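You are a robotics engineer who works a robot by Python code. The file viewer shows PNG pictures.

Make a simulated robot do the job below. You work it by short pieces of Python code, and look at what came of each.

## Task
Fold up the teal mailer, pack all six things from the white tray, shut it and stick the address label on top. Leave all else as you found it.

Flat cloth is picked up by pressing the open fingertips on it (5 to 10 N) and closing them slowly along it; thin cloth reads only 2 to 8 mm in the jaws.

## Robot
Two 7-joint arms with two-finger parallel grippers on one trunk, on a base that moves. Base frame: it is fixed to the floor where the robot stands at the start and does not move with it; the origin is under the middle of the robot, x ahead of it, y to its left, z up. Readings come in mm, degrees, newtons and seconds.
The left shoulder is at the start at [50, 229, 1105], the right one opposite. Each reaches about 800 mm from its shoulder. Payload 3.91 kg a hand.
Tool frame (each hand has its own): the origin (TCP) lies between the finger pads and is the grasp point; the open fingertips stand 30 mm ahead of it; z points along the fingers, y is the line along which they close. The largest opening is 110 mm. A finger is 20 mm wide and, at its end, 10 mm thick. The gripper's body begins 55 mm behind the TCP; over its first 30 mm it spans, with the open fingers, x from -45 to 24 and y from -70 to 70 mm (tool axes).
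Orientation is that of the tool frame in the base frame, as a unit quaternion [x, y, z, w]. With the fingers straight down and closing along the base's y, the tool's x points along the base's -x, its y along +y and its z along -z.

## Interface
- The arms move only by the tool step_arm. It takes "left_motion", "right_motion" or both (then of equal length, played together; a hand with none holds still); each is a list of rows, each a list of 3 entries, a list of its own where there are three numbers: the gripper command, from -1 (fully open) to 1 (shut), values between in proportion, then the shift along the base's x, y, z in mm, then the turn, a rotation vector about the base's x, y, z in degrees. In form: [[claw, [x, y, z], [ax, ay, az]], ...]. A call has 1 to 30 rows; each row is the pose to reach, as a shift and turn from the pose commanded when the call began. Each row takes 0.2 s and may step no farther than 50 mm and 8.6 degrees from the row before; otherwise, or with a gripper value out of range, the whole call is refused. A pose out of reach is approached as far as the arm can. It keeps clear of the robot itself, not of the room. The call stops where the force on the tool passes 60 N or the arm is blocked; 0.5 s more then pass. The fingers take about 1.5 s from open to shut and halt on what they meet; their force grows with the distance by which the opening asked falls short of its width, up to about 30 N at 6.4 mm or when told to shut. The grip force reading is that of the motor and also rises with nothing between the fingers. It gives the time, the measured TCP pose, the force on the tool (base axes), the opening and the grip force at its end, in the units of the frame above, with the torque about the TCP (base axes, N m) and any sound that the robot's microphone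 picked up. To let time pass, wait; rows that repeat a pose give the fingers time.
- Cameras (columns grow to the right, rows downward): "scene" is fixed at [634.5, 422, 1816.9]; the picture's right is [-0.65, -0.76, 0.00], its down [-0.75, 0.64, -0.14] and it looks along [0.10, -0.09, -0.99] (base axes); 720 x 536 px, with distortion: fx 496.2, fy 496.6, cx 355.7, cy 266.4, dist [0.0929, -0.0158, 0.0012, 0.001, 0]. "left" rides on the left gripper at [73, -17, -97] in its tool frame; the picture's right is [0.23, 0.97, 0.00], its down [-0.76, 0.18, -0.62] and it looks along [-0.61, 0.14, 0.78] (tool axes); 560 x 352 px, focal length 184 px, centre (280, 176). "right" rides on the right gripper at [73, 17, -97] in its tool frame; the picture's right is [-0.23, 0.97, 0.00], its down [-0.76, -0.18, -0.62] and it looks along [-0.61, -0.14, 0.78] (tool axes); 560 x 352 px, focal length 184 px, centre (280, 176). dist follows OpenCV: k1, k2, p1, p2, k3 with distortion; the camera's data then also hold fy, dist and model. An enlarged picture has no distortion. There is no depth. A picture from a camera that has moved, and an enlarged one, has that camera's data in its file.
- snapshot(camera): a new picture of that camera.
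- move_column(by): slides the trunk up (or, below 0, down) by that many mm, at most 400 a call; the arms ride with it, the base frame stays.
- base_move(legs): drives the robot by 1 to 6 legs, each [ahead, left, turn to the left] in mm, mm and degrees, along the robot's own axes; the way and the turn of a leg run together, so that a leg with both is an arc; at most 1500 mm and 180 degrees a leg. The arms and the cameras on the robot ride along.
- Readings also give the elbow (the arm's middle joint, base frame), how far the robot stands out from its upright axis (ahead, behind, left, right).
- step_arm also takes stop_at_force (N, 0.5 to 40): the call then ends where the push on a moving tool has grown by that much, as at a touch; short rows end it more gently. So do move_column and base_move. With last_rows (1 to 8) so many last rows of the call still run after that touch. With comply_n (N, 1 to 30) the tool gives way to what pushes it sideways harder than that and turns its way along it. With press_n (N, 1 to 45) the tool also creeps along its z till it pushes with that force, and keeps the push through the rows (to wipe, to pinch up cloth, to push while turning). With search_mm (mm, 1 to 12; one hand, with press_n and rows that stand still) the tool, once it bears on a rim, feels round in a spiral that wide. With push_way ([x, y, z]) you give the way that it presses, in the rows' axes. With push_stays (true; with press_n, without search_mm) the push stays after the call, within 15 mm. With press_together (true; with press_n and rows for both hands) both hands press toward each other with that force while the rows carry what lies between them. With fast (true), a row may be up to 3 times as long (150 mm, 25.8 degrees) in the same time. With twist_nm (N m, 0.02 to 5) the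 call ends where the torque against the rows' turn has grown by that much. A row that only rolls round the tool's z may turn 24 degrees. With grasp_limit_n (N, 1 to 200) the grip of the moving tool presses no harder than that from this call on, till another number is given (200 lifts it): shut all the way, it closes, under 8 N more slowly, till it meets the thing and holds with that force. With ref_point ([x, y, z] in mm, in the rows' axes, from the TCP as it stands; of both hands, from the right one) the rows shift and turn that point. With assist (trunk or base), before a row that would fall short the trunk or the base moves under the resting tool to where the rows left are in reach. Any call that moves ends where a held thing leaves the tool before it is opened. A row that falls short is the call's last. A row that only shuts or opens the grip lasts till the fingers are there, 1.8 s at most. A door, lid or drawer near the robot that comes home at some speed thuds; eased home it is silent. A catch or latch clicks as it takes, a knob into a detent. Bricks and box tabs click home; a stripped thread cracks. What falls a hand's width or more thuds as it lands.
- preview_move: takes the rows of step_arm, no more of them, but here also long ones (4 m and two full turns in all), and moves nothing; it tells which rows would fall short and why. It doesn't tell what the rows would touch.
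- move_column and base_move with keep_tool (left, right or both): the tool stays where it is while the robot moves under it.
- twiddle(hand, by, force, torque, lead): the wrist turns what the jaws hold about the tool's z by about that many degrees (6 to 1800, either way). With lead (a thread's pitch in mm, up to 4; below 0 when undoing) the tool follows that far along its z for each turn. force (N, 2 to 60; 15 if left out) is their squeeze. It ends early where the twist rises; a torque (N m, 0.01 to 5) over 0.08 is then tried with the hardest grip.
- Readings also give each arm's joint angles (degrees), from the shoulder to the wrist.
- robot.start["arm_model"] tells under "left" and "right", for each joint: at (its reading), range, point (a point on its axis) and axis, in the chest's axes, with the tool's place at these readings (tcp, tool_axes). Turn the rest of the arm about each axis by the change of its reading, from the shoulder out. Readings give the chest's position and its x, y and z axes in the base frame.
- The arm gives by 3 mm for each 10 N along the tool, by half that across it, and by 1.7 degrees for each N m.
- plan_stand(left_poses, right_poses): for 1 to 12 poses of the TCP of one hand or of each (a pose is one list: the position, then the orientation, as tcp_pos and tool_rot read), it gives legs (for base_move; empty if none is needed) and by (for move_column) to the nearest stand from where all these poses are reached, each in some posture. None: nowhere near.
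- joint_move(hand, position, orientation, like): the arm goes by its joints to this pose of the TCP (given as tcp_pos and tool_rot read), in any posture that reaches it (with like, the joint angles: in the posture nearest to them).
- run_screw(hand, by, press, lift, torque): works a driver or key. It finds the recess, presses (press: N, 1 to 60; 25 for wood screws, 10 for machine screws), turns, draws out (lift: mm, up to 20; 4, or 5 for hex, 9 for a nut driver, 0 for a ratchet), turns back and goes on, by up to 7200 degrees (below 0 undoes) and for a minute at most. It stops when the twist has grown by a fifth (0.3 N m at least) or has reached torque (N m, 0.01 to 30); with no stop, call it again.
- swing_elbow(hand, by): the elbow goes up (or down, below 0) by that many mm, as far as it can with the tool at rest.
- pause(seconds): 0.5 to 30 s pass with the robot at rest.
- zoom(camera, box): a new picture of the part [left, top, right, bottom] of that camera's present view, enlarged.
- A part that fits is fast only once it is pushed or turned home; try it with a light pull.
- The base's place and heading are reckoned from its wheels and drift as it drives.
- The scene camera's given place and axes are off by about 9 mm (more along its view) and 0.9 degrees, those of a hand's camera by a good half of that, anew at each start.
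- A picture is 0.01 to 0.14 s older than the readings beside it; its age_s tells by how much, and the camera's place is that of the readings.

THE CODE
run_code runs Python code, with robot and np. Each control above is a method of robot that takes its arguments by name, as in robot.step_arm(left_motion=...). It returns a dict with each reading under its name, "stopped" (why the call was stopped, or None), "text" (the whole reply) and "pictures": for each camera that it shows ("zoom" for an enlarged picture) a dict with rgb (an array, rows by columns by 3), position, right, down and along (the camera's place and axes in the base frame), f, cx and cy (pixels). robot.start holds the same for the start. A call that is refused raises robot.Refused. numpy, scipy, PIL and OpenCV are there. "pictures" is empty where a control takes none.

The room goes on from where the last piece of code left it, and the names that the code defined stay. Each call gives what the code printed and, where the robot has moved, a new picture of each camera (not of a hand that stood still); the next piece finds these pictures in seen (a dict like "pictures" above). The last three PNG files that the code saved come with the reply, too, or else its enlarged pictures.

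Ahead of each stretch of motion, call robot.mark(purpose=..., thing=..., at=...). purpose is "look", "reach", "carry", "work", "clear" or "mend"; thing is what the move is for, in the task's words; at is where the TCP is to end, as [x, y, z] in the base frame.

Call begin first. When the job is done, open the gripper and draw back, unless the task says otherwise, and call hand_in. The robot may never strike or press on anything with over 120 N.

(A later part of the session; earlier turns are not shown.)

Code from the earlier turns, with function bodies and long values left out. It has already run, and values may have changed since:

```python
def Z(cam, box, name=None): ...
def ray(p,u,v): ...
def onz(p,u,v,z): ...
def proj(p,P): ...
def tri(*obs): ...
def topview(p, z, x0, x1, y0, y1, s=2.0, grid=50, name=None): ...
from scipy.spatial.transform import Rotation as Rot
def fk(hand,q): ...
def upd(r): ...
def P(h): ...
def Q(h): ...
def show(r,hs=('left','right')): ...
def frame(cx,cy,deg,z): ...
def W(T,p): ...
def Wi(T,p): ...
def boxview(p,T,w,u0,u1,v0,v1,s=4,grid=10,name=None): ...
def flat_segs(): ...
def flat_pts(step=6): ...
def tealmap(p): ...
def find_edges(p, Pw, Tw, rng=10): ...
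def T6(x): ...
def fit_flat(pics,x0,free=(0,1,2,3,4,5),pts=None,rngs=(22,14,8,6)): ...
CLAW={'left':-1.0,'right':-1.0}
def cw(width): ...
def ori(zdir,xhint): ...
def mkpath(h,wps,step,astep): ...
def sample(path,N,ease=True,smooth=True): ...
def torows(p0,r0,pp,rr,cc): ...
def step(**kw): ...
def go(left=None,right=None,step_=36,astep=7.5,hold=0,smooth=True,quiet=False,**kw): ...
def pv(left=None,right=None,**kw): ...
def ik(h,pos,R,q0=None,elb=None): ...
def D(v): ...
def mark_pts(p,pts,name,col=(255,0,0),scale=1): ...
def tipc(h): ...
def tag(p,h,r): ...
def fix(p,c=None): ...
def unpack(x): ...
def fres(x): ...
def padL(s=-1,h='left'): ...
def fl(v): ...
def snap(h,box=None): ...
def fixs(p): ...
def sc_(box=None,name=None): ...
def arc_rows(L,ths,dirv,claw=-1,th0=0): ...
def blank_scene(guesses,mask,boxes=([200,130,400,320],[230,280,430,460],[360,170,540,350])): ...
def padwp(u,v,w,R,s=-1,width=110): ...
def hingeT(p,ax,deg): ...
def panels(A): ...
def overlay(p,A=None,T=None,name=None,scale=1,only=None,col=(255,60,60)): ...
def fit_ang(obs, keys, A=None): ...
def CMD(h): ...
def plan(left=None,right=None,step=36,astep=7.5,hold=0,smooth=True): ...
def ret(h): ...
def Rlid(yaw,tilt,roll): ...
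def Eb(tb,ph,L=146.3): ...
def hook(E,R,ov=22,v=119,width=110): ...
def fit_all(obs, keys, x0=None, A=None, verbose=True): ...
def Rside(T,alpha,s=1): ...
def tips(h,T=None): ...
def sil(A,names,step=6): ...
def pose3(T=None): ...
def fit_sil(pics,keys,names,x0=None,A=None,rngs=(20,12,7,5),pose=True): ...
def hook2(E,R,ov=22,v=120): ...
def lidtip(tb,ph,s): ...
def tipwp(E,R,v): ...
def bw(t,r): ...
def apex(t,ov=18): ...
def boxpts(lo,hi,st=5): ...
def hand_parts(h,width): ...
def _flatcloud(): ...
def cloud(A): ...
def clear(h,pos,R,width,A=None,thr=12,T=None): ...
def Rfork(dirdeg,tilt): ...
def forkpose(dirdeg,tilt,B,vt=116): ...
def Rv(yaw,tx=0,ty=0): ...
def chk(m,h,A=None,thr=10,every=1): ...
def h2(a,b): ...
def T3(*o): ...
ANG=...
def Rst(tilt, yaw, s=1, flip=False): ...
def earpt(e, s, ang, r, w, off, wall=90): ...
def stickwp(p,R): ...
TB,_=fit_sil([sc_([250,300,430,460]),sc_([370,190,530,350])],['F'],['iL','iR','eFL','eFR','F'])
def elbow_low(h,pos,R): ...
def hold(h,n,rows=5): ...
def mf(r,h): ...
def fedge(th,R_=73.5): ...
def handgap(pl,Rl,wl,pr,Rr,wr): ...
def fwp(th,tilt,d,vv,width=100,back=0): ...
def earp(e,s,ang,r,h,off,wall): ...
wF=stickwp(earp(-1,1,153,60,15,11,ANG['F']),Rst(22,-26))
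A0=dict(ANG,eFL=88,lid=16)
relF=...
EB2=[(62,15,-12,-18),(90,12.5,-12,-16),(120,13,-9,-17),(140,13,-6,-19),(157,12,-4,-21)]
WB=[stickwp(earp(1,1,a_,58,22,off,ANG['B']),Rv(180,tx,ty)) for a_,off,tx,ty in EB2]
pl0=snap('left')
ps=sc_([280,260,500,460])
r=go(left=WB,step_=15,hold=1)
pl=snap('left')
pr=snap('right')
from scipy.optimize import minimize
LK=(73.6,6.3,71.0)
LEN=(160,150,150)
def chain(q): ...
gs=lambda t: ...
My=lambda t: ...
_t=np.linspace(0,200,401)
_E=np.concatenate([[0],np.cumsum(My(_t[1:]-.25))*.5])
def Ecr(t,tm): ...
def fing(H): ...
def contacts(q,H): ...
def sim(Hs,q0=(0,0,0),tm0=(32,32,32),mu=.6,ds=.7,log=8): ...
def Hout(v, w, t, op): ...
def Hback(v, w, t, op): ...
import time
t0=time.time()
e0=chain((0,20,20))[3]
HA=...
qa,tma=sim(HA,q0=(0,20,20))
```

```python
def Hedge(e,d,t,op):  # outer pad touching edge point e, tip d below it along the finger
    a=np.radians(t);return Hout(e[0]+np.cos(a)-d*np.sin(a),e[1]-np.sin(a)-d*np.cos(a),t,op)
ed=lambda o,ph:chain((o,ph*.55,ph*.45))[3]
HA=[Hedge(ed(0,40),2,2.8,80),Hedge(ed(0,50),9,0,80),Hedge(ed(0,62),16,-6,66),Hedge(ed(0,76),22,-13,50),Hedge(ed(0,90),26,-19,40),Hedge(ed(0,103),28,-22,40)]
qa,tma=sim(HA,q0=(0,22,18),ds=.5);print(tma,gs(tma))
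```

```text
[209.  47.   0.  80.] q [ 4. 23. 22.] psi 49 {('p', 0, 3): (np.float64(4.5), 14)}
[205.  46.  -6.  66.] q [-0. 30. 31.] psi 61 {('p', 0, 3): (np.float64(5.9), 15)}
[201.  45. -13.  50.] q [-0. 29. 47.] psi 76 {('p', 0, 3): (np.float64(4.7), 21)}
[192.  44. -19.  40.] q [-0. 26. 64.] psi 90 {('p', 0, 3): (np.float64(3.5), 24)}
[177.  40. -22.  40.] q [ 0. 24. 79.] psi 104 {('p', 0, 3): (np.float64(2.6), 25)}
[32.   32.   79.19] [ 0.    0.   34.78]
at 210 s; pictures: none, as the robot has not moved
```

```python
def face(q,r):
    C=chain(q);d=(C[3]-C[2])/71;return C[2]+r*d+np.array([d[1],-d[0]])
def HB(q,t,op,r=50):
    psi=sum(q);a=np.radians(t)
    if psi+t<90:
        e=face(q,71);d=71-r;return Hback(e[0]-d*np.sin(a),e[1]-d*np.cos(a),t,op)
    p=face(q,r)
    if psi+t<=180: return Hback(p[0],p[1],t,op)
    p=face(q,r-10);return (p[0]+op/2*np.cos(a),p[1]-op/2*np.sin(a),t,op)
QB=[((0,0,35),25,0),((2,8,45),25,0),((6,16,58),24,16),((18,20,68),22,34),((38,22,68),20,52),((60,22,68),20,66),((80,24,68),20,70),((89,28,72),20,70),((90,40,80),18,62)]
for r_ in (52,):
  HBs=[HB(q,t,op,r_) for q,t,op in QB]
  HC=[Hout(126,14,12,52),Hout(126,14,8,38),Hout(126,17,4,24),Hout(125.3,20,0,12),Hout(124.5,20,0,8.3)]
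  qb,tmb=sim(HBs+HC,q0=(0,0,35),tm0=(32,32,79),ds=.8)
```

```text
[246.  39.  25.   0.] q [ 5.  3. 40.] psi 49 {('c', 1, 1, 2): (np.float64(0.4), 50)}
[229.  53.  24.  16.] q [ 0.  0. 35.] psi 35 {}
[210.  66.  22.  34.] q [ 0. -0. 35.] psi 35 {}
[187.  79.  20.  52.] q [ 0. -0. 35.] psi 35 {}
[157.  81.  20.  66.] q [ 0. -0. 35.] psi 35 {}
[126.  72.  20.  70.] q [ 0. -0. 35.] psi 35 {}
[113.  61.  20.  70.] q [ 0. -0. 35.] psi 35 {}
[112.  48.  18.  62.] q [ 0. -0. 35.] psi 35 {}
[101.  19.  12.  52.] q [ 0. -0. 35.] psi 35 {}
[107.  17.   8.  38.] q [ 0. -0. 35.] psi 35 {}
[114.  18.   4.  24.] q [ 0. -0. 35.] psi 35 {}
[119.  20.   0.  12.] q [ 0. -0. 35.] psi 35 {}
[120.  20.   0.   8.] q [ 0. -0. 35.] psi 35 {}
at 210 s; pictures: none, as the robot has not moved
```

```python
def contacts(q,H):
    C=chain(q);out={}
    for fi,(o,y,up) in enumerate(fing(H)):
        for ci,loc in enumerate(((0,0),(10,0),(15,25))):
            p=o+loc[0]*y+loc[1]*up
            for li in (0,2):
                d=(C[li+1]-C[li])/LK[li];n=np.array([d[1],-d[0]]);s=(p-C[li])@d;g=(p-C[li])@n-1
                if 0<s<LK[li]+.3 and -4<g<3: out[('c',fi,ci,li)]=(g,s)
        for pi in (1,2,3):
            x,z=(C[pi]-o)@y,(C[pi]-o)@up;th=np.interp(z,[0,19,25,85],[10,10,15,16])
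            if z>0.3 and z<85:
                if -4<x<3: out[('p',fi,pi)]=(-x-1,z)
                elif th-6<x<th+4: out[('b',fi,pi)]=(x-th-1,z)
    return out
QB=[((0,0,35),25,0),((2,8,45),25,0),((6,16,58),24,16),((18,20,68),22,34),((38,22,68),20,52),((60,22,68),20,66),((80,24,68),20,70),((89,28,72),20,70),((90,40,80),18,62)]
HBs=[HB(q,t,op,54) for q,t,op in QB]
qb,tmb=sim(HBs+HC,q0=(0,0,35),tm0=(32,32,79),ds=.8)
```

```text
[247.  41.  25.   0.] q [ 4.  6. 45.] psi 54 {('b', 1, 3): (np.float64(0.6), 19)}
[229.  55.  24.  16.] q [10. 12. 55.] psi 78 {('c', 1, 1, 2): (np.float64(1.6), 49)}
[210.  68.  22.  34.] q [22. 18. 65.] psi 105 {('c', 1, 1, 2): (np.float64(2.4), 48)}
[186.  81.  20.  52.] q [42. 20. 66.] psi 127 {('c', 1, 1, 2): (np.float64(2.4), 49)}
[155.  82.  20.  66.] q [63. 20. 67.] psi 149 {('c', 1, 1, 2): (np.float64(2.4), 50)}
[124.  73.  20.  70.] q [83. 21. 68.] psi 172 {('c', 1, 0, 2): (np.float64(3.2), 40)}
[111.  60.  20.  70.] q [91. 25. 73.] psi 189 {('c', 1, 0, 2): (np.float64(3.5), 42)}
[110.  47.  18.  62.] q [90. 25. 95.] psi 210 {('c', 1, 0, 2): (np.float64(3.4), 45)}
[101.  19.  12.  52.] q [59. -0. 52.] psi 111 {('c', 0, 2, 0): (np.float64(1.5), 43)}
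[107.  17.   8.  38.] q [62. -0. 52.] psi 114 {('c', 0, 2, 0): (np.float64(1.6), 43)}
[114.  18.   4.  24.] q [66. -0. 52.] psi 118 {('c', 0, 2, 0): (np.float64(1.8), 46)}
[119.  20.   0.  12.] q [71. -0. 52.] psi 123 {('c', 0, 2, 0): (np.float64(2.0), 49)}
[120.  20.   0.   8.] q [72. -0. 52.] psi 124 {('c', 0, 2, 0): (np.float64(2.1), 49)}
at 210 s; pictures: none, as the robot has not moved
```

```python
def HC_(psi,t,r=48,vo=125.3):
    a=np.radians(psi);h=np.array([np.interp(psi,[190,270],[120,117.3]),np.interp(psi,[190,270],[77,73.5])])
    p=h+r*np.array([np.cos(a),np.sin(a)])+np.array([np.sin(a),-np.cos(a)]);op=(vo-p[0])/np.cos(np.radians(t))
    return Hout(vo,p[1]-op*np.sin(np.radians(t)),t,op)
QB=[((0,0,35),25,0),((2,8,45),25,0),((6,16,58),24,16),((18,20,68),22,34),((38,22,68),20,50),((60,22,68),20,62),((80,24,68),20,66)]
HBs=[HB(q,t,op,57) for q,t,op in QB]
HC=[HC_(190,20,46,128),HC_(210,16,46,126),HC_(230,11),HC_(250,6),HC_(262,2),HC_(270,0,48,124.5)]
for mu in (.6,.35):
    qb,tmb=sim(HBs+HC,q0=(0,0,35),tm0=(32,32,79),ds=1,mu=mu);print()
```

```text
[248.  43.  25.   0.] q [ 5.  5. 43.] psi 53 {('b', 1, 3): (np.float64(0.5), 18)}
[230.  58.  24.  16.] q [11. 12. 54.] psi 77 {('c', 1, 1, 2): (np.float64(1.5), 51)}
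[209.  71.  22.  34.] q [23. 18. 64.] psi 105 {('c', 1, 1, 2): (np.float64(2.2), 50)}
[183.  83.  20.  50.] q [42. 19. 66.] psi 127 {('c', 1, 1, 2): (np.float64(2.3), 51)}
[151.  84.  20.  62.] q [64. 20. 66.] psi 149 {('c', 1, 1, 2): (np.float64(2.3), 52)}
[119.  74.  20.  66.] q [84. 20. 68.] psi 172 {('c', 1, 0, 2): (np.float64(3.0), 42)}
[101.  60.  20.  57.] q [90. 26. 75.] psi 191 {('c', 1, 0, 2): (np.float64(3.3), 46)}
[102.  47.  16.  49.] q [90. 25. 96.] psi 211 {('c', 1, 0, 2): (np.float64(3.2), 48)}
[106.  35.  11.  39.] q [ 88.  22. 118.] psi 228 {('c', 0, 0, 0): (np.float64(2.6), 33), ('c', 1, 0, 2): (np.float64(2.7), 54)}
[113.  28.   6.  25.] q [ 87.  19. 137.] psi 244 {('c', 0, 0, 0): (np.float64(5.3), 28), ('c', 1, 0, 2): (np.float64(2.4), 55)}
[118.  26.   2.  15.] q [ 88.  17. 150.] psi 255 {('c', 0, 0, 0): (np.float64(2.0), 27), ('p', 0, 1): (np.float64(2.6), 47), ('c', 1, 0, 2): (np.float64(2.5), 54)}
[120.  26.   0.   8.] q [ 90.  18. 157.] psi 265 {('c', 0, 0, 0): (np.float64(1.1), 27), ('p', 0, 1): (np.float64(2.9), 47), ('c', 1, 0, 2): (np.float64(2.5), 53)}

[248.  43.  25.   0.] q [ 6.  5. 42.] psi 53 {('b', 1, 3): (np.float64(0.5), 18)}
[230.  58.  24.  16.] q [13. 11. 53.] psi 76 {('c', 1, 1, 2): (np.float64(1.4), 49)}
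[209.  71.  22.  34.] q [24. 17. 63.] psi 105 {('c', 1, 1, 2): (np.float64(2.2), 48)}
[183.  83.  20.  50.] q [27. 24. 75.] psi 126 {}
[151.  84.  20.  62.] q [-0. -0. 35.] psi 35 {}
[119.  74.  20.  66.] q [-0. -0. 35.] psi 35 {}
[101.  60.  20.  57.] q [-0. -0. 35.] psi 35 {}
[102.  47.  16.  49.] q [-0. -0. 35.] psi 35 {}
[106.  35.  11.  39.] q [-0. -0. 35.] psi 35 {}
[113.  28.   6.  25.] q [-0. -0. 35.] psi 35 {}
[118.  26.   2.  15.] q [-0. -0. 35.] psi 35 {}
[120.  26.   0.   8.] q [-0. -0. 35.] psi 35 {}
at 210 s; pictures: none, as the robot has not moved
```

```python
ANG['eBL']=80
Rw=Rv(180)
tW=padwp(0,277.5,5,Rw,1,80)[0]
Wp=[WB[3],WB[2],WB[1],stickwp([16,152,34],Rv(180,-8,-12)),(W(TB,[6,200,58]),Rv(180,-4,-5),cw(30)),(tW+[0,0,10],Rw,cw(80)),(tW,Rw,cw(80))]
m=plan(left=Wp,step=17);chk(m,'left',thr=8);pv(left=Wp,step=17)
robot.mark(purpose='reach',thing='teal mailer: left side wall',at=fl(tW))
r=go(left=Wp,step_=17);print(padL(1),padL(-1))
pl=snap('left');overlay(pl,name='a.png',scale=2)
zl=snap('left',[300,110,400,190]);overlay(zl,name='b.png')
ps=sc_([240,260,460,470]);overlay(ps,name='c.png')
```

```text
row 3 f+-eBL:0 f--eBL:7
  row 4 f+-eBL:0 f--eBL:0
  row 5 f--eBL:3
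  row 13 f+-iL:6 f+-table:7 f--oL:5 f--rL:5 f--iL:8 f--table:7
14 rows: every row is in reach
t 213.7 stopped None
  left [586.3 599.1 858.9] z [-0.006, -0.002, -1.0] x [-0.998, -0.066, 0.006] F [0.4, -0.2, -0.9] w 80.0 gf 0.0 q [15.1, 52.5, -40.5, 121.3, 49.1, -93.0, 52.6]
[ -0.35 278.9    6.53] [ -0.27 198.9    6.67]
at 214 s; pictures: scene, left, a.png, b.png, c.png
```

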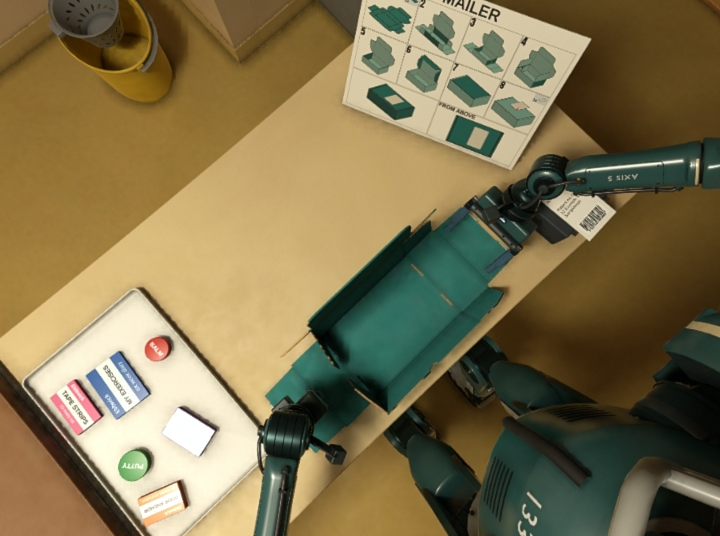

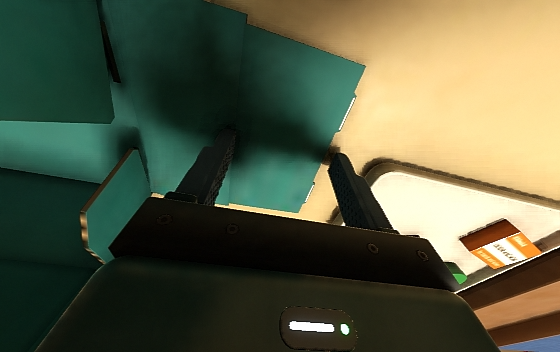

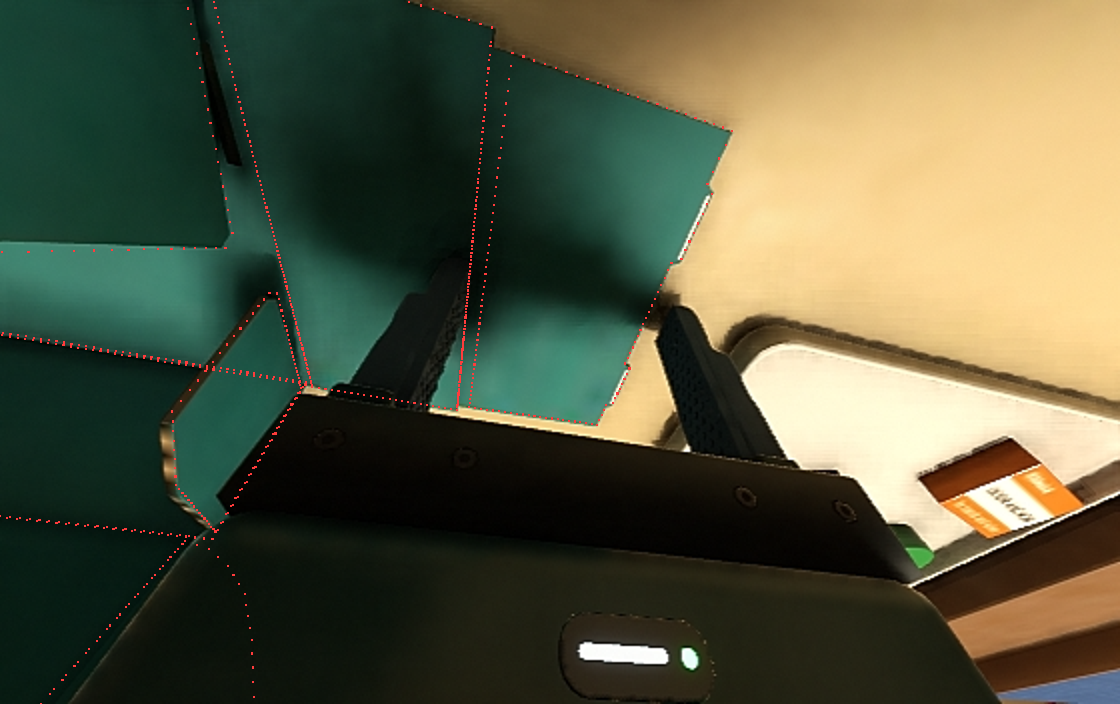

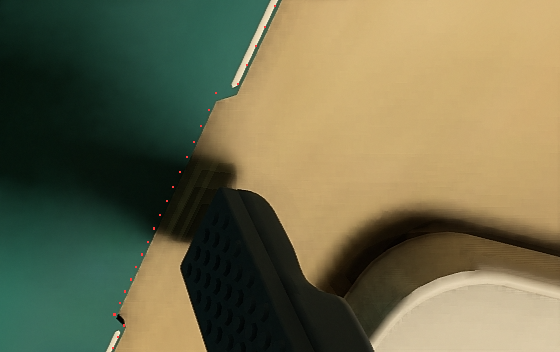

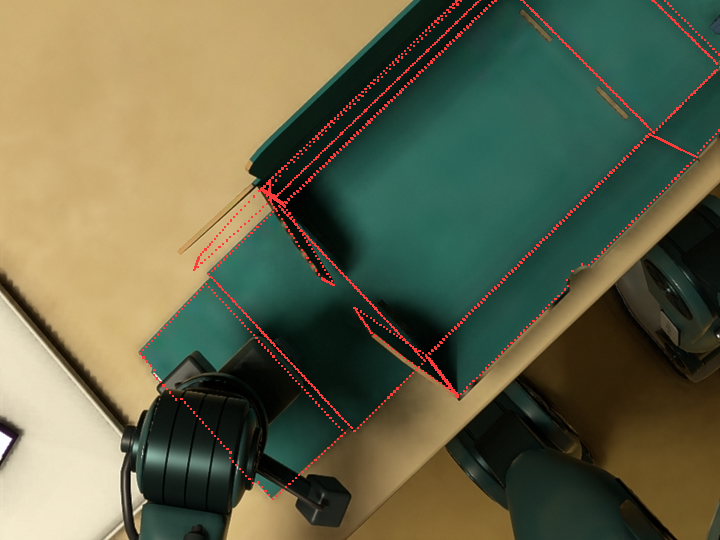

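```python
robot.mark(purpose='work',thing='teal mailer: hold it down',at=fl(P('left')+[0,0,-6]))
r=step(left_motion=[[CLAW['left'],[0,0,-2.5],[0,0,0]],[CLAW['left'],[0,0,-4.5],[0,0,0]]]+[[CLAW['left'],[0,0,-5.5],[0,0,0]]]*4,press_n=12,push_way=[0,0,-1],push_stays=True)
show(r);print(padL(1),padL(-1),r['left_wrist_torque'])
pr=snap('right');ps=sc_([240,260,460,470]);pl=snap('left')
A=fit_ang([(ps,'dL',1,180,252),(ps,'eBL',3,328,284),(pl,'eBL',3,82,212),(ps,'eFL',3,372,338)],['B','lid','eBL'],dict(ANG,lid=12))
overlay(pr,A,name='a.png',scale=2);overlay(ps,A,name='b.png')
def Rh(t,ty): return Rv(90,t,0)*Rot.from_rotvec([np.radians(0),0,0]) if ty==0 else Rot.from_rotvec(D([0,np.radians(ty),0]))*Rv(90,t,0)
RH=Rh(7,3.2);print(RH.as_matrix().round(2))
```

```text
t 215.0 stopped None
  left [585.2 599.5 851.2] z [0.001, -0.018, -1.0] x [-0.998, -0.062, 0.001] F [-3.0, 2.1, 11.6] w 79.8 gf 0.0 q [14.3, 52.6, -40.3, 120.5, 49.1, -91.3, 51.7]
  right [618.6 124.4 851.7] z [-0.033, 0.616, -0.787] x [-0.044, 0.785, 0.617] F [-3.6, -3.0, 30.5] w 102.8 gf 0.1 q [58.9, 66.4, -96.7, 103.7, -68.4, 41.7, -78.2]
[ -1.1  278.78  -1.81] [ -1.33 199.    -0.38] [-0.45, 0.04, -0.08]
{'B': 78.7, 'lid': 11.4, 'eBL': 79.8} res [-1.4  1.3 -5.  -3.6 -0.5 -3.5 -0.5 -5.2]
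[[-0.06  1.   -0.06]
 [ 0.99  0.06  0.12]
 [ 0.12 -0.06 -0.99]]
at 215 s; pictures: scene, left, a.png, b.png
```

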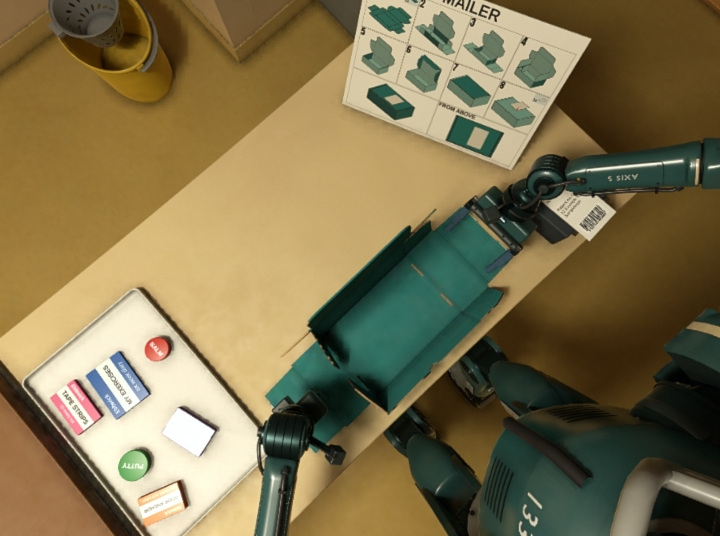

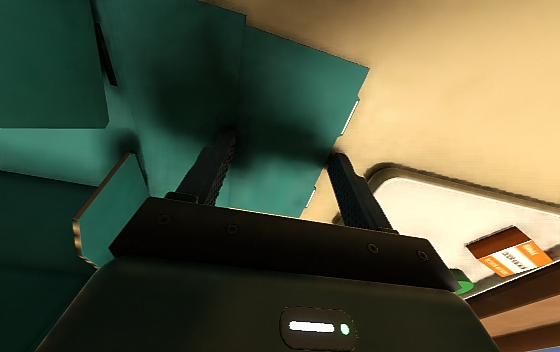

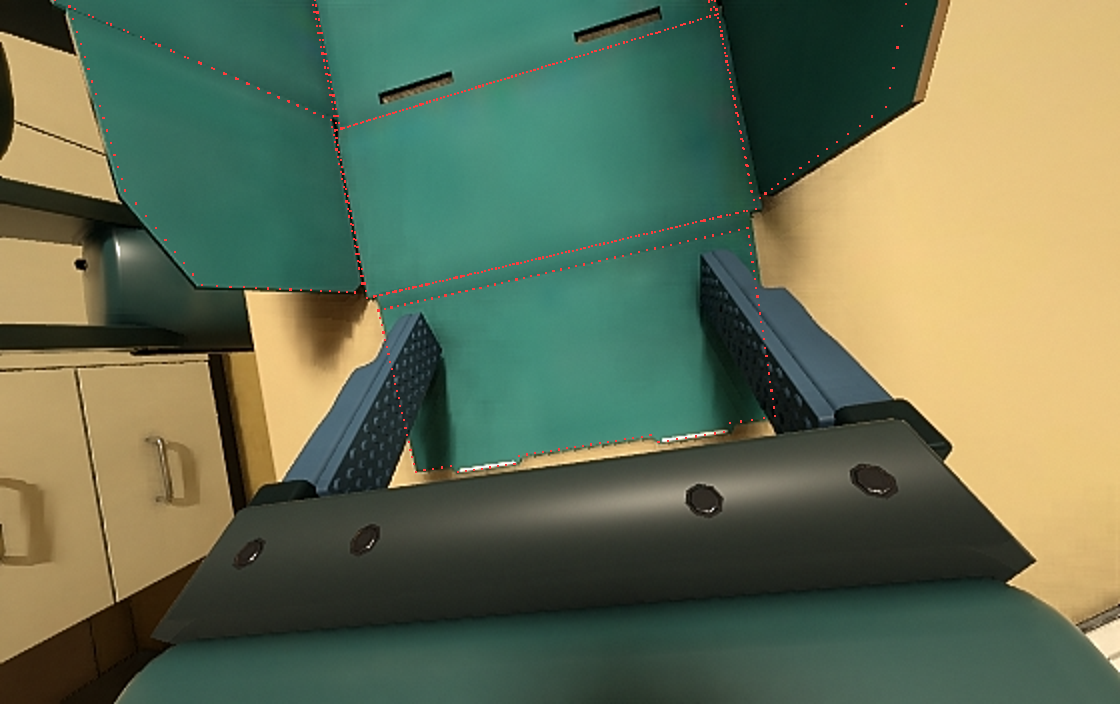

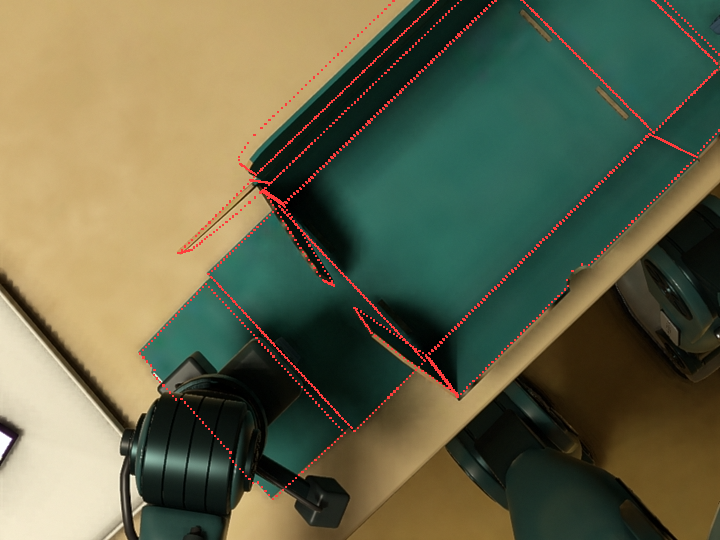

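```python
ANG.update(B=74.5,lid=14,tuck=0,eBL=80)
overlay(pr,name='a.png',scale=2)
EBR=[(-9,-3,19,53,26),(0,0,14,53,24),(30,8,13,53,22),(60,17,12,50,20),(90,26,11,46,20),(115,34,11,43,20),(138,41,11,42,20),(159,47,10.5,42,20)]
WBR=[stickwp(earp(1,-1,a_,60,h_,off,ANG['B']),Rst(t,y,-1)) for a_,y,off,t,h_ in EBR]
for (a_,*_),w in zip(EBR,WBR): print(a_,w[0].round(1),clear('right',w[0],w[1],0,dict(ANG,eBR=max(a_,0)),14))
print(tips('right'))
R1=Q('right')
ap=[(P('right')+[0,0,16],R1,CLAW['right']),(P('right')+D([25,-4,26]),Rst(42,-1,-1),cw(70)),(stickwp([80,-232,32],Rst(48,-2,-1))[0],Rst(48,-2,-1),cw(25)),(stickwp([114,-222,28],Rst(52,-3,-1))[0],Rst(52,-3,-1),1),(WBR[0][0]+D([3,-10,0]),WBR[0][1],1)]
m=plan(right=ap,step=16);chk(m,'right',thr=12);pv(right=ap,step=16);pv(right=ap+WBR,step=30)
```

```text
-9 [729.3 172.8 858.3] f+-table:12 f--eBR:8 f--table:12
0 [714.2 168.  858.9] f+-eBR:8 f+-table:13 f--eBR:1 f--table:13
30 [679.2 167.2 865. ] f+-eBR:9 f--eBR:1
60 [648.3 184.8 869.9] f+-eBR:5 f--eBR:1
90 [630.5 215.3 873.3] f+-eBR:2 f--eBR:1
115 [628.  243.5 872.7] f+-eBR:2 f--eBR:1
138 [635.3 267.2 869.1] f+-eBR:1 f--eBR:2
159 [649.2 284.3 864.2] f+-base:13 f+-eBR:1 f--base:13 f--eBR:2
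[array([ -55.  , -225.62,   -0.43]), array([  57.79, -226.75,   -0.31])]
  row 0 f+-iR:8 f+-table:10 f--iR:8 f--table:10 body-dispenser:7
  row 2 body-dispenser:12
  row 3 body-dispenser:9
  row 4 body-dispenser:5
  row 5 body-dispenser:1
  row 6 body-dispenser:0
  row 7 body-dispenser:2
  row 13 f+-table:12 f--table:12
14 rows: every row is in reach
18 rows: every row is in reach
at 215 s; pictures: scene, a.png
```

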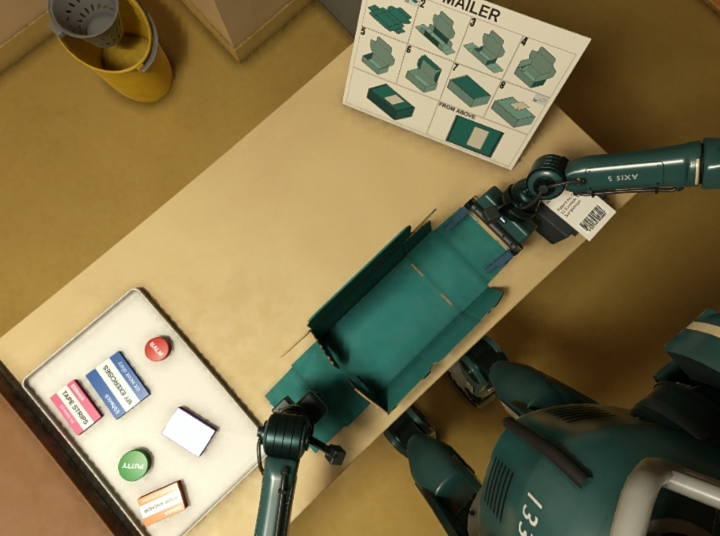

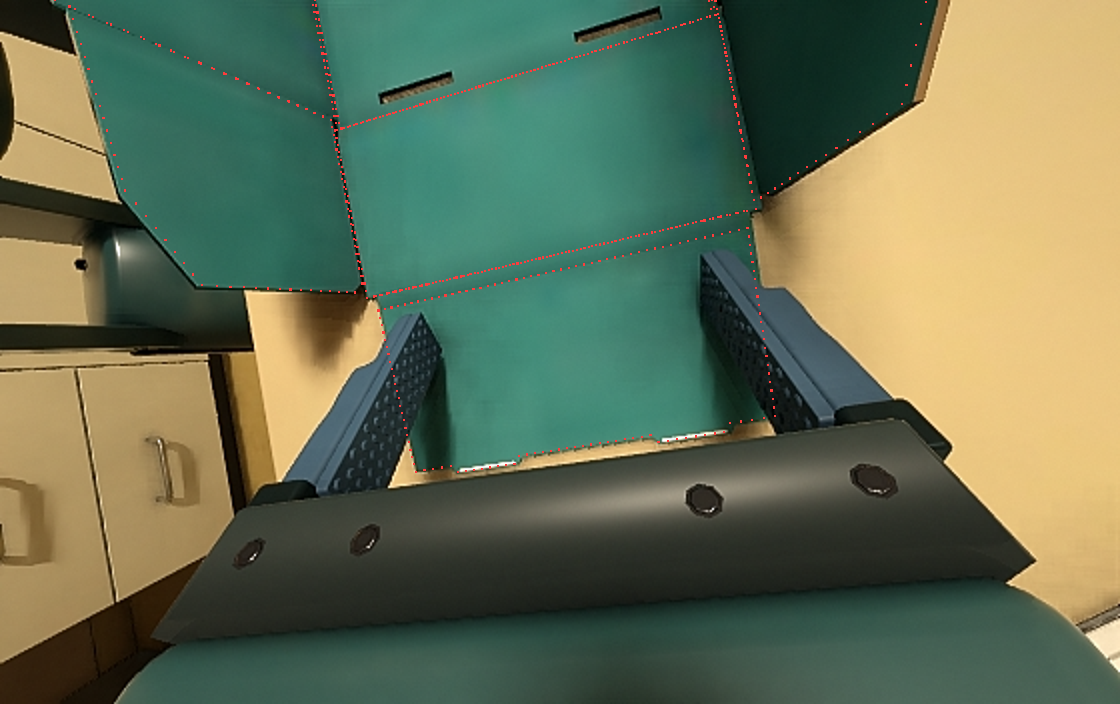

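```python
ANG['B']=74
ap=[(P('right')+[0,3,16],R1,CLAW['right']),(P('right')+D([25,8,26]),Rst(37,-1,-1),cw(70)),(stickwp([80,-219,36],Rst(38,-2,-1))[0],Rst(38,-2,-1),cw(25)),(stickwp([116,-215,32],Rst(45,-3,-1))[0],Rst(45,-3,-1),1),(WBR[0][0]+D([3,-8,0]),WBR[0][1],1)]
m=plan(right=ap,step=15);chk(m,'right',thr=14)
rp=W(TB,padL(-1)+[0,-5,0])-P('left')
robot.mark(purpose='work',thing='teal mailer: hold it down',at=fl(P('left')))
r=step(left_motion=[[CLAW['left'],[0,0,0],fl(D([2.0*f,0,0]))] for f in (.4,.8,1,1,1)],ref_point=fl(rp),press_n=28,push_way=[0,0,-1],push_stays=True)
print(padL(1),padL(-1),r['left_force'],r['left_wrist_torque'])
robot.mark(purpose='reach',thing='teal mailer: right back ear',at=fl(ap[-1][0]))
r=go(right=ap,step_=15);print(r['left_force'])
pr=snap('right');overlay(pr,name='a.png',scale=2)
```

```text
row 0 f+-iR:8 f+-table:10 f--iR:8 f--table:10 body-dispenser:9
  row 4 f+-eBR:13
  row 5 f+-eBR:9
  row 6 f+-eBR:10
  row 7 f+-eBR:12
  row 8 f--eBR:12
  row 12 f+-table:14 f--eBR:12 f--table:14
  row 13 f+-table:12 f--eBR:12 f--table:12
[  0.29 277.52   1.72] [  0.05 199.23   1.09] [-6.6, 7.6, 29.7] [-0.98, 0.11, -0.18]
t 220.0 stopped None
  right [732.7 163.2 853.1] z [-0.103, 0.789, -0.606] x [-0.067, 0.602, 0.795] F [-0.3, -0.3, 0.0] w 0.1 gf 24.0 q [55.8, 45.0, -84.4, 68.5, -46.3, 60.5, -100.9]
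[-6.8, 7.1, 28.2]
at 220 s; pictures: scene, right, a.png
```

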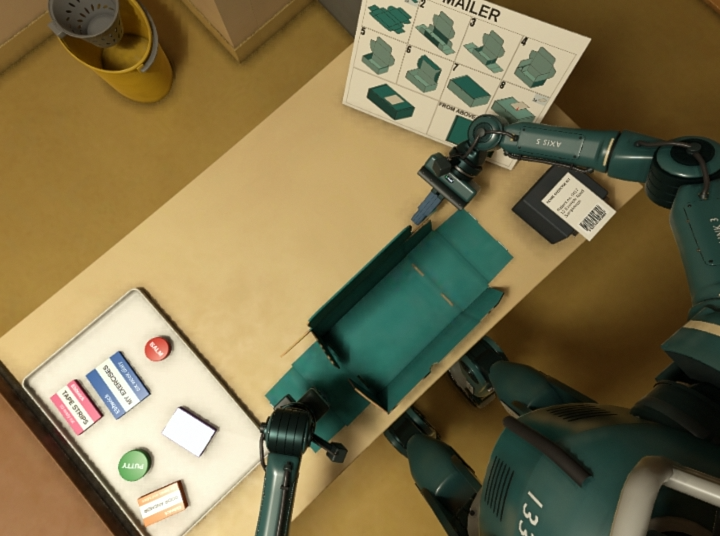

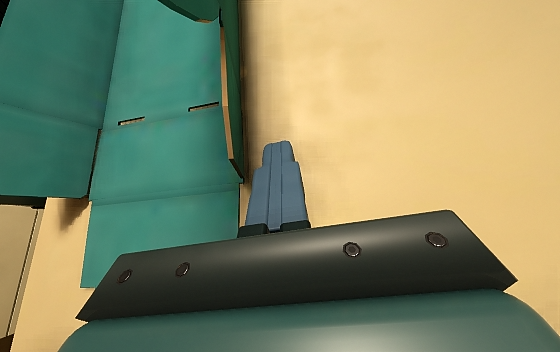

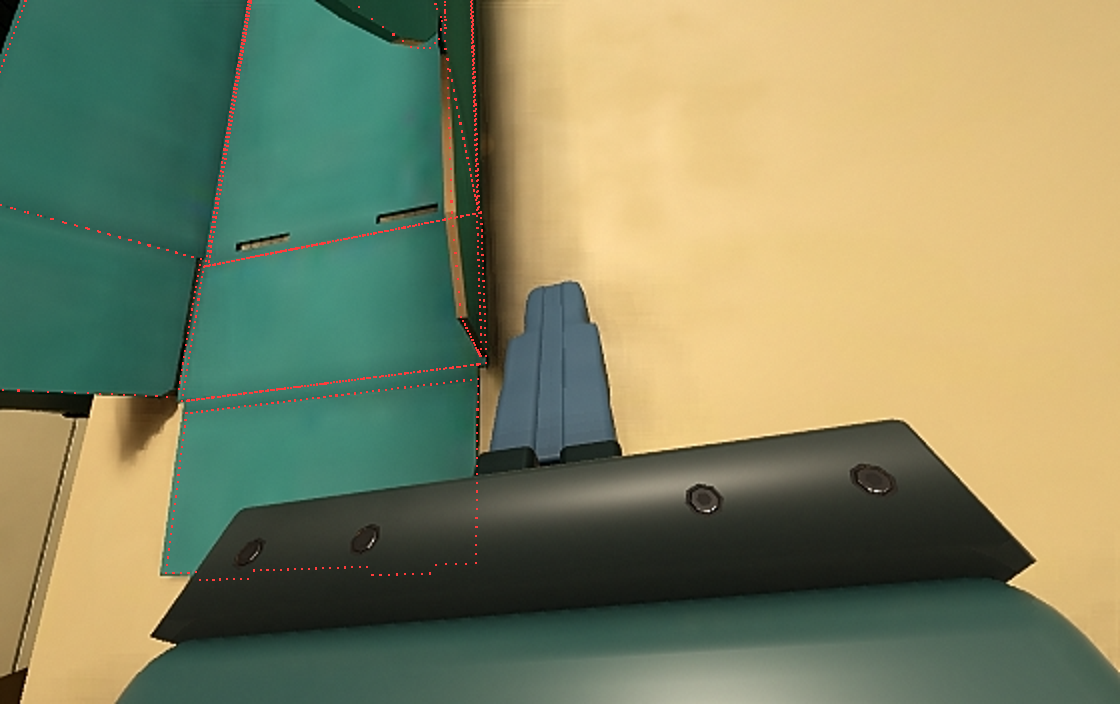

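```python
robot.mark(purpose='work',thing='teal mailer: right back ear',at=fl(WBR[-1][0]))
r=go(right=WBR[1:],step_=14,hold=1);print(r['left_force'])
pr=snap('right');overlay(pr,dict(ANG,eBR=158),name='a.png',scale=2)
ps=sc_([280,190,520,430]);overlay(ps,dict(ANG,eBR=158),name='b.png')
```

```text
t 223.8 stopped None
  right [649.2 283.  864.9] z [0.455, 0.49, -0.743] x [0.513, 0.538, 0.669] F [0.4, -0.8, -0.4] w 0.1 gf 23.3 q [40.4, 45.2, -81.4, 118.0, -157.2, 46.0, 37.6]
[-6.2, 4.5, 26.8]
at 224 s; pictures: scene, right, a.png, b.png
```

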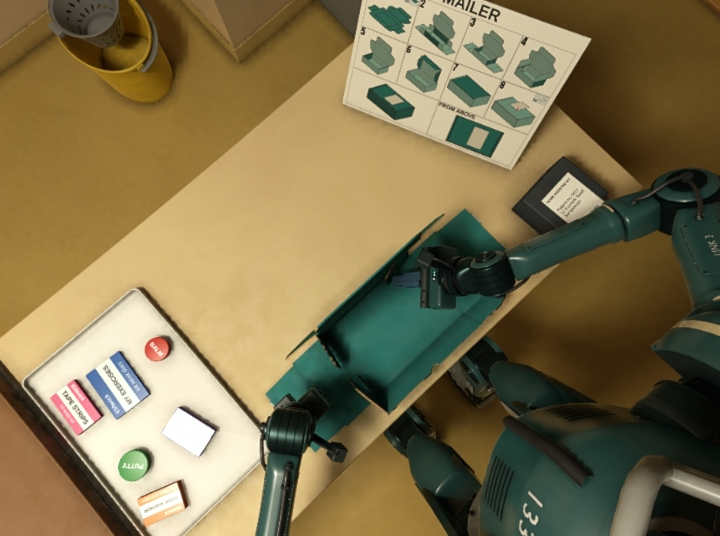

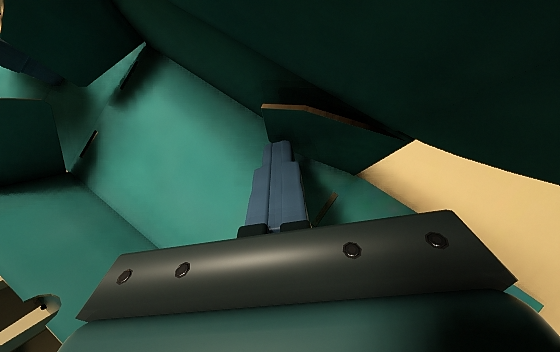

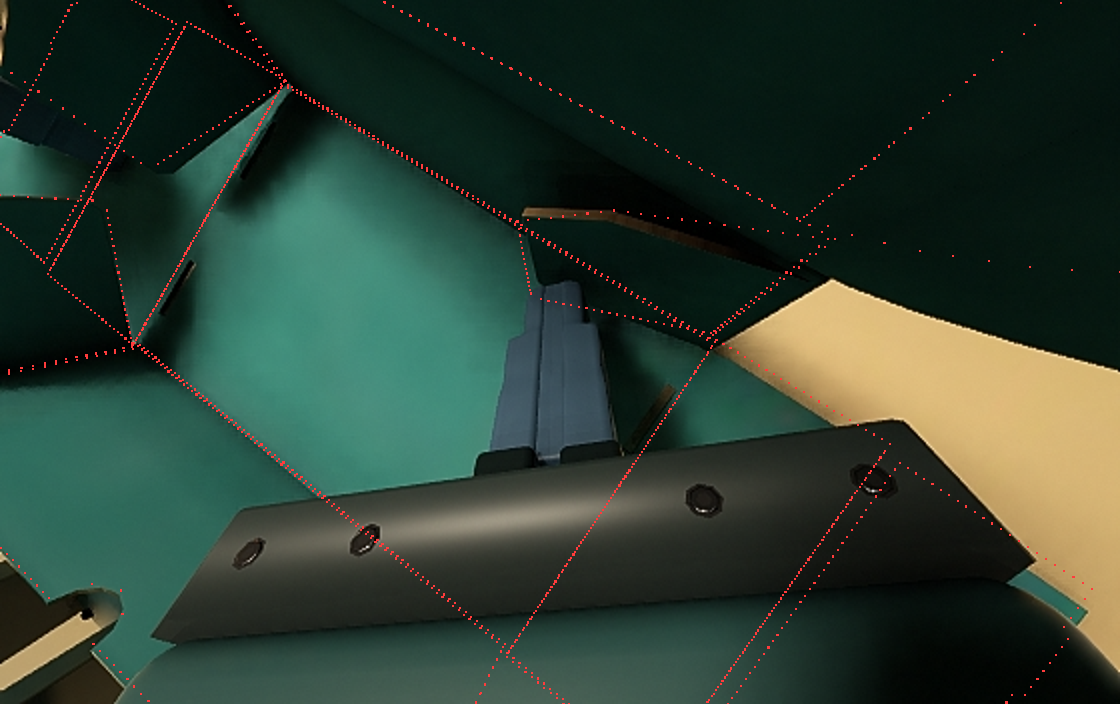

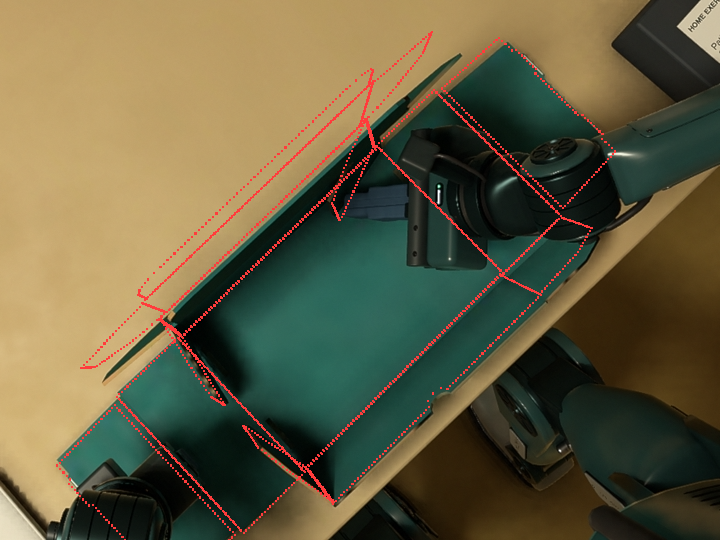

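```python
T_,A_=fit_sil([sc_([240,300,430,470]),sc_([380,190,530,350])],['F'],['iL','iR','eFR','F'])
TB=T_;ANG.update(F=A_['F'],eBR=80,B=78)
EFR=[(-10,6,21,38,30),(0,6,15,38,26),(30,4,13,38,22),(60,0,12,35,20),(90,-8,12,28,18),(112,-14,12,25,16),(136,-20,11,22,15),(153,-26,11,22,15)]
WFR=[stickwp(earp(-1,-1,a_,60,h_,off,ANG['F']),Rst(t,y,-1)) for a_,y,off,t,h_ in EFR]
for (a_,*_),w in zip(EFR,WFR): print(a_,w[0].round(1),clear('right',w[0],w[1],0,dict(ANG,eFR=max(a_,0)),14))
ap=[WBR[6],WBR[5],WBR[4],stickwp([0,-160,34],Rst(40,14,-1)),stickwp([-55,-212,32],Rst(35,8,-1)),stickwp([-108,-214,30],Rst(35,6,-1)),(WFR[0][0]+D([-1,-6,0]),WFR[0][1],1)]
m=plan(right=ap,step=19);chk(m,'right',thr=14);pv(right=ap,step=19);pv(right=ap+WFR[1:],step=30)
```

```text
sil [600.36 358.66   2.51] {'F': 65.9} n 85 med 0.25
-10 [485.8 163.3 863.3] f+-eFR:6 f+-table:13 f--table:13
0 [502.8 159.1 863.9] f+-eFR:1 f+-table:14 f--eFR:4 f--table:14
30 [536.2 161.6 872.5] f+-eFR:1 f--eFR:6
60 [562.6 182.1 880.4] f+-eFR:1 f--eFR:3
90 [576.6 213.9 883.4] f+-eFR:1 f--eFR:2
112 [577.4 238.5 880.4] f+-eFR:2 f--eFR:1
136 [568.  263.5 874.3] f+-eFR:2 f--eFR:1 body-eBR:12
153 [557.1 276.3 868.4] f+-eFR:2 f--eFR:1
  row 0 f+-eBR:10 carriage-eBR:4 body-eBR:6 cam-lid:11
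  row 1 f+-eBR:1 f--eBR:14 carriage-eBR:6
  row 2 f+-eBR:1 f--eBR:4
  row 3 f+-eBR:0 f--eBR:0
  row 4 f+-eBR:1 f--eBR:1
  row 5 f+-eBR:6 f--eBR:2
  row 11 f--eFR:13
  row 12 f+-eFR:7 f--eFR:7
  row 13 f+-eFR:9
  row 14 f+-eFR:11
  row 15 f+-eFR:7
  row 16 f+-eFR:7 f+-table:13 f--table:13
17 rows: every row is in reach
19 rows: every row is in reach
at 224 s; pictures: scene, 397_zoom.png, 398_zoom.png
```

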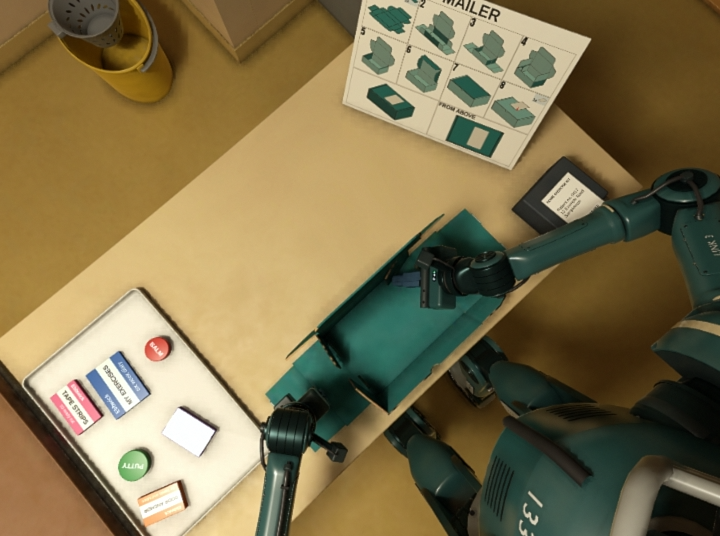

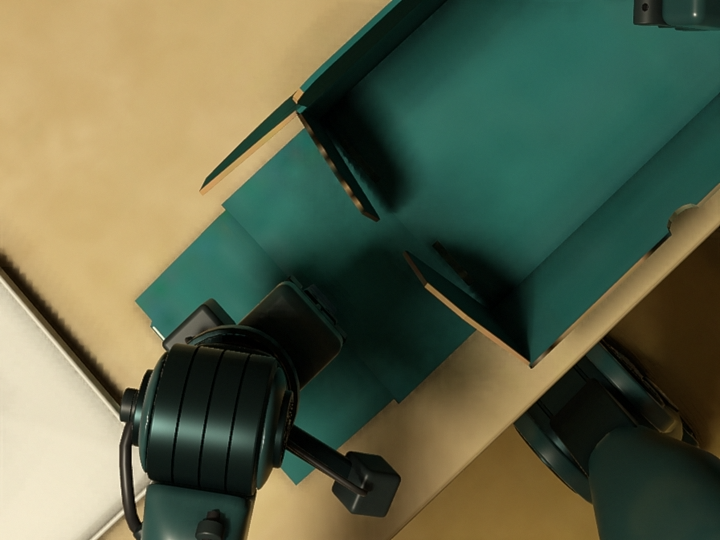

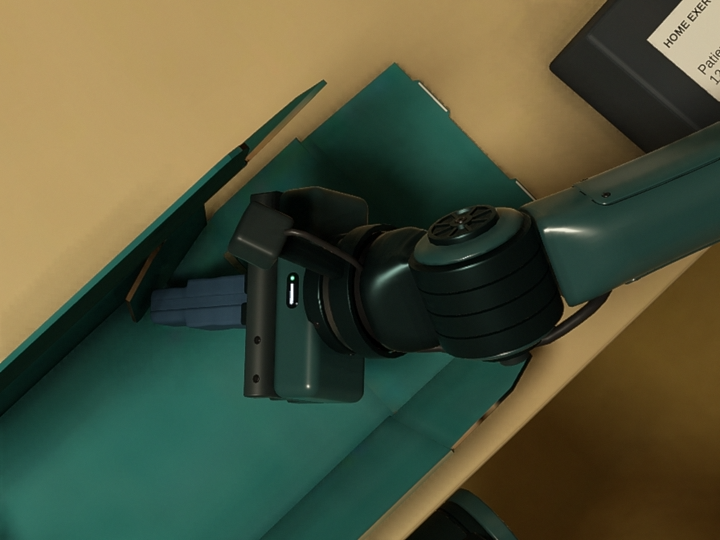

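```python
ap=[WBR[6],WBR[5],WBR[4],stickwp([0,-160,34],Rst(40,14,-1)),stickwp([-55,-215,32],Rst(34,8,-1)),stickwp([-110,-217,30],Rst(34,6,-1)),(WFR[0][0]+D([-3,-6,0]),WFR[0][1],1)]
robot.mark(purpose='reach',thing='teal mailer: right front ear',at=fl(ap[-1][0]))
r=go(right=ap,step_=19);print(r['left_force'])
pr=snap('right');pl=snap('left')
T_,A_=fit_sil([sc_([240,300,430,470]),sc_([380,190,530,350]),pl,pr],['F'],['iL','iR','F'])
overlay(pr,ANG,T_,name='a.png',scale=2);overlay(pl,ANG,T_,name='b.png',scale=2)
ps=sc_([260,190,540,450]);overlay(ps,ANG,T_,name='c.png')
```

```text
t 227.6 stopped None
  right [483.1 159.8 862.4] z [0.04, 0.614, -0.788] x [0.047, 0.787, 0.615] F [-0.3, 0.5, 0.3] w 0.1 gf 23.7 q [66.4, 77.4, -122.5, 131.5, -110.4, 21.3, -37.7]
[-5.6, 5.2, 28.3]
sil [600.24 358.6    2.58] {'F': 66.2} n 126 med 0.49
at 228 s; pictures: scene, right, a.png, b.png, c.png
```

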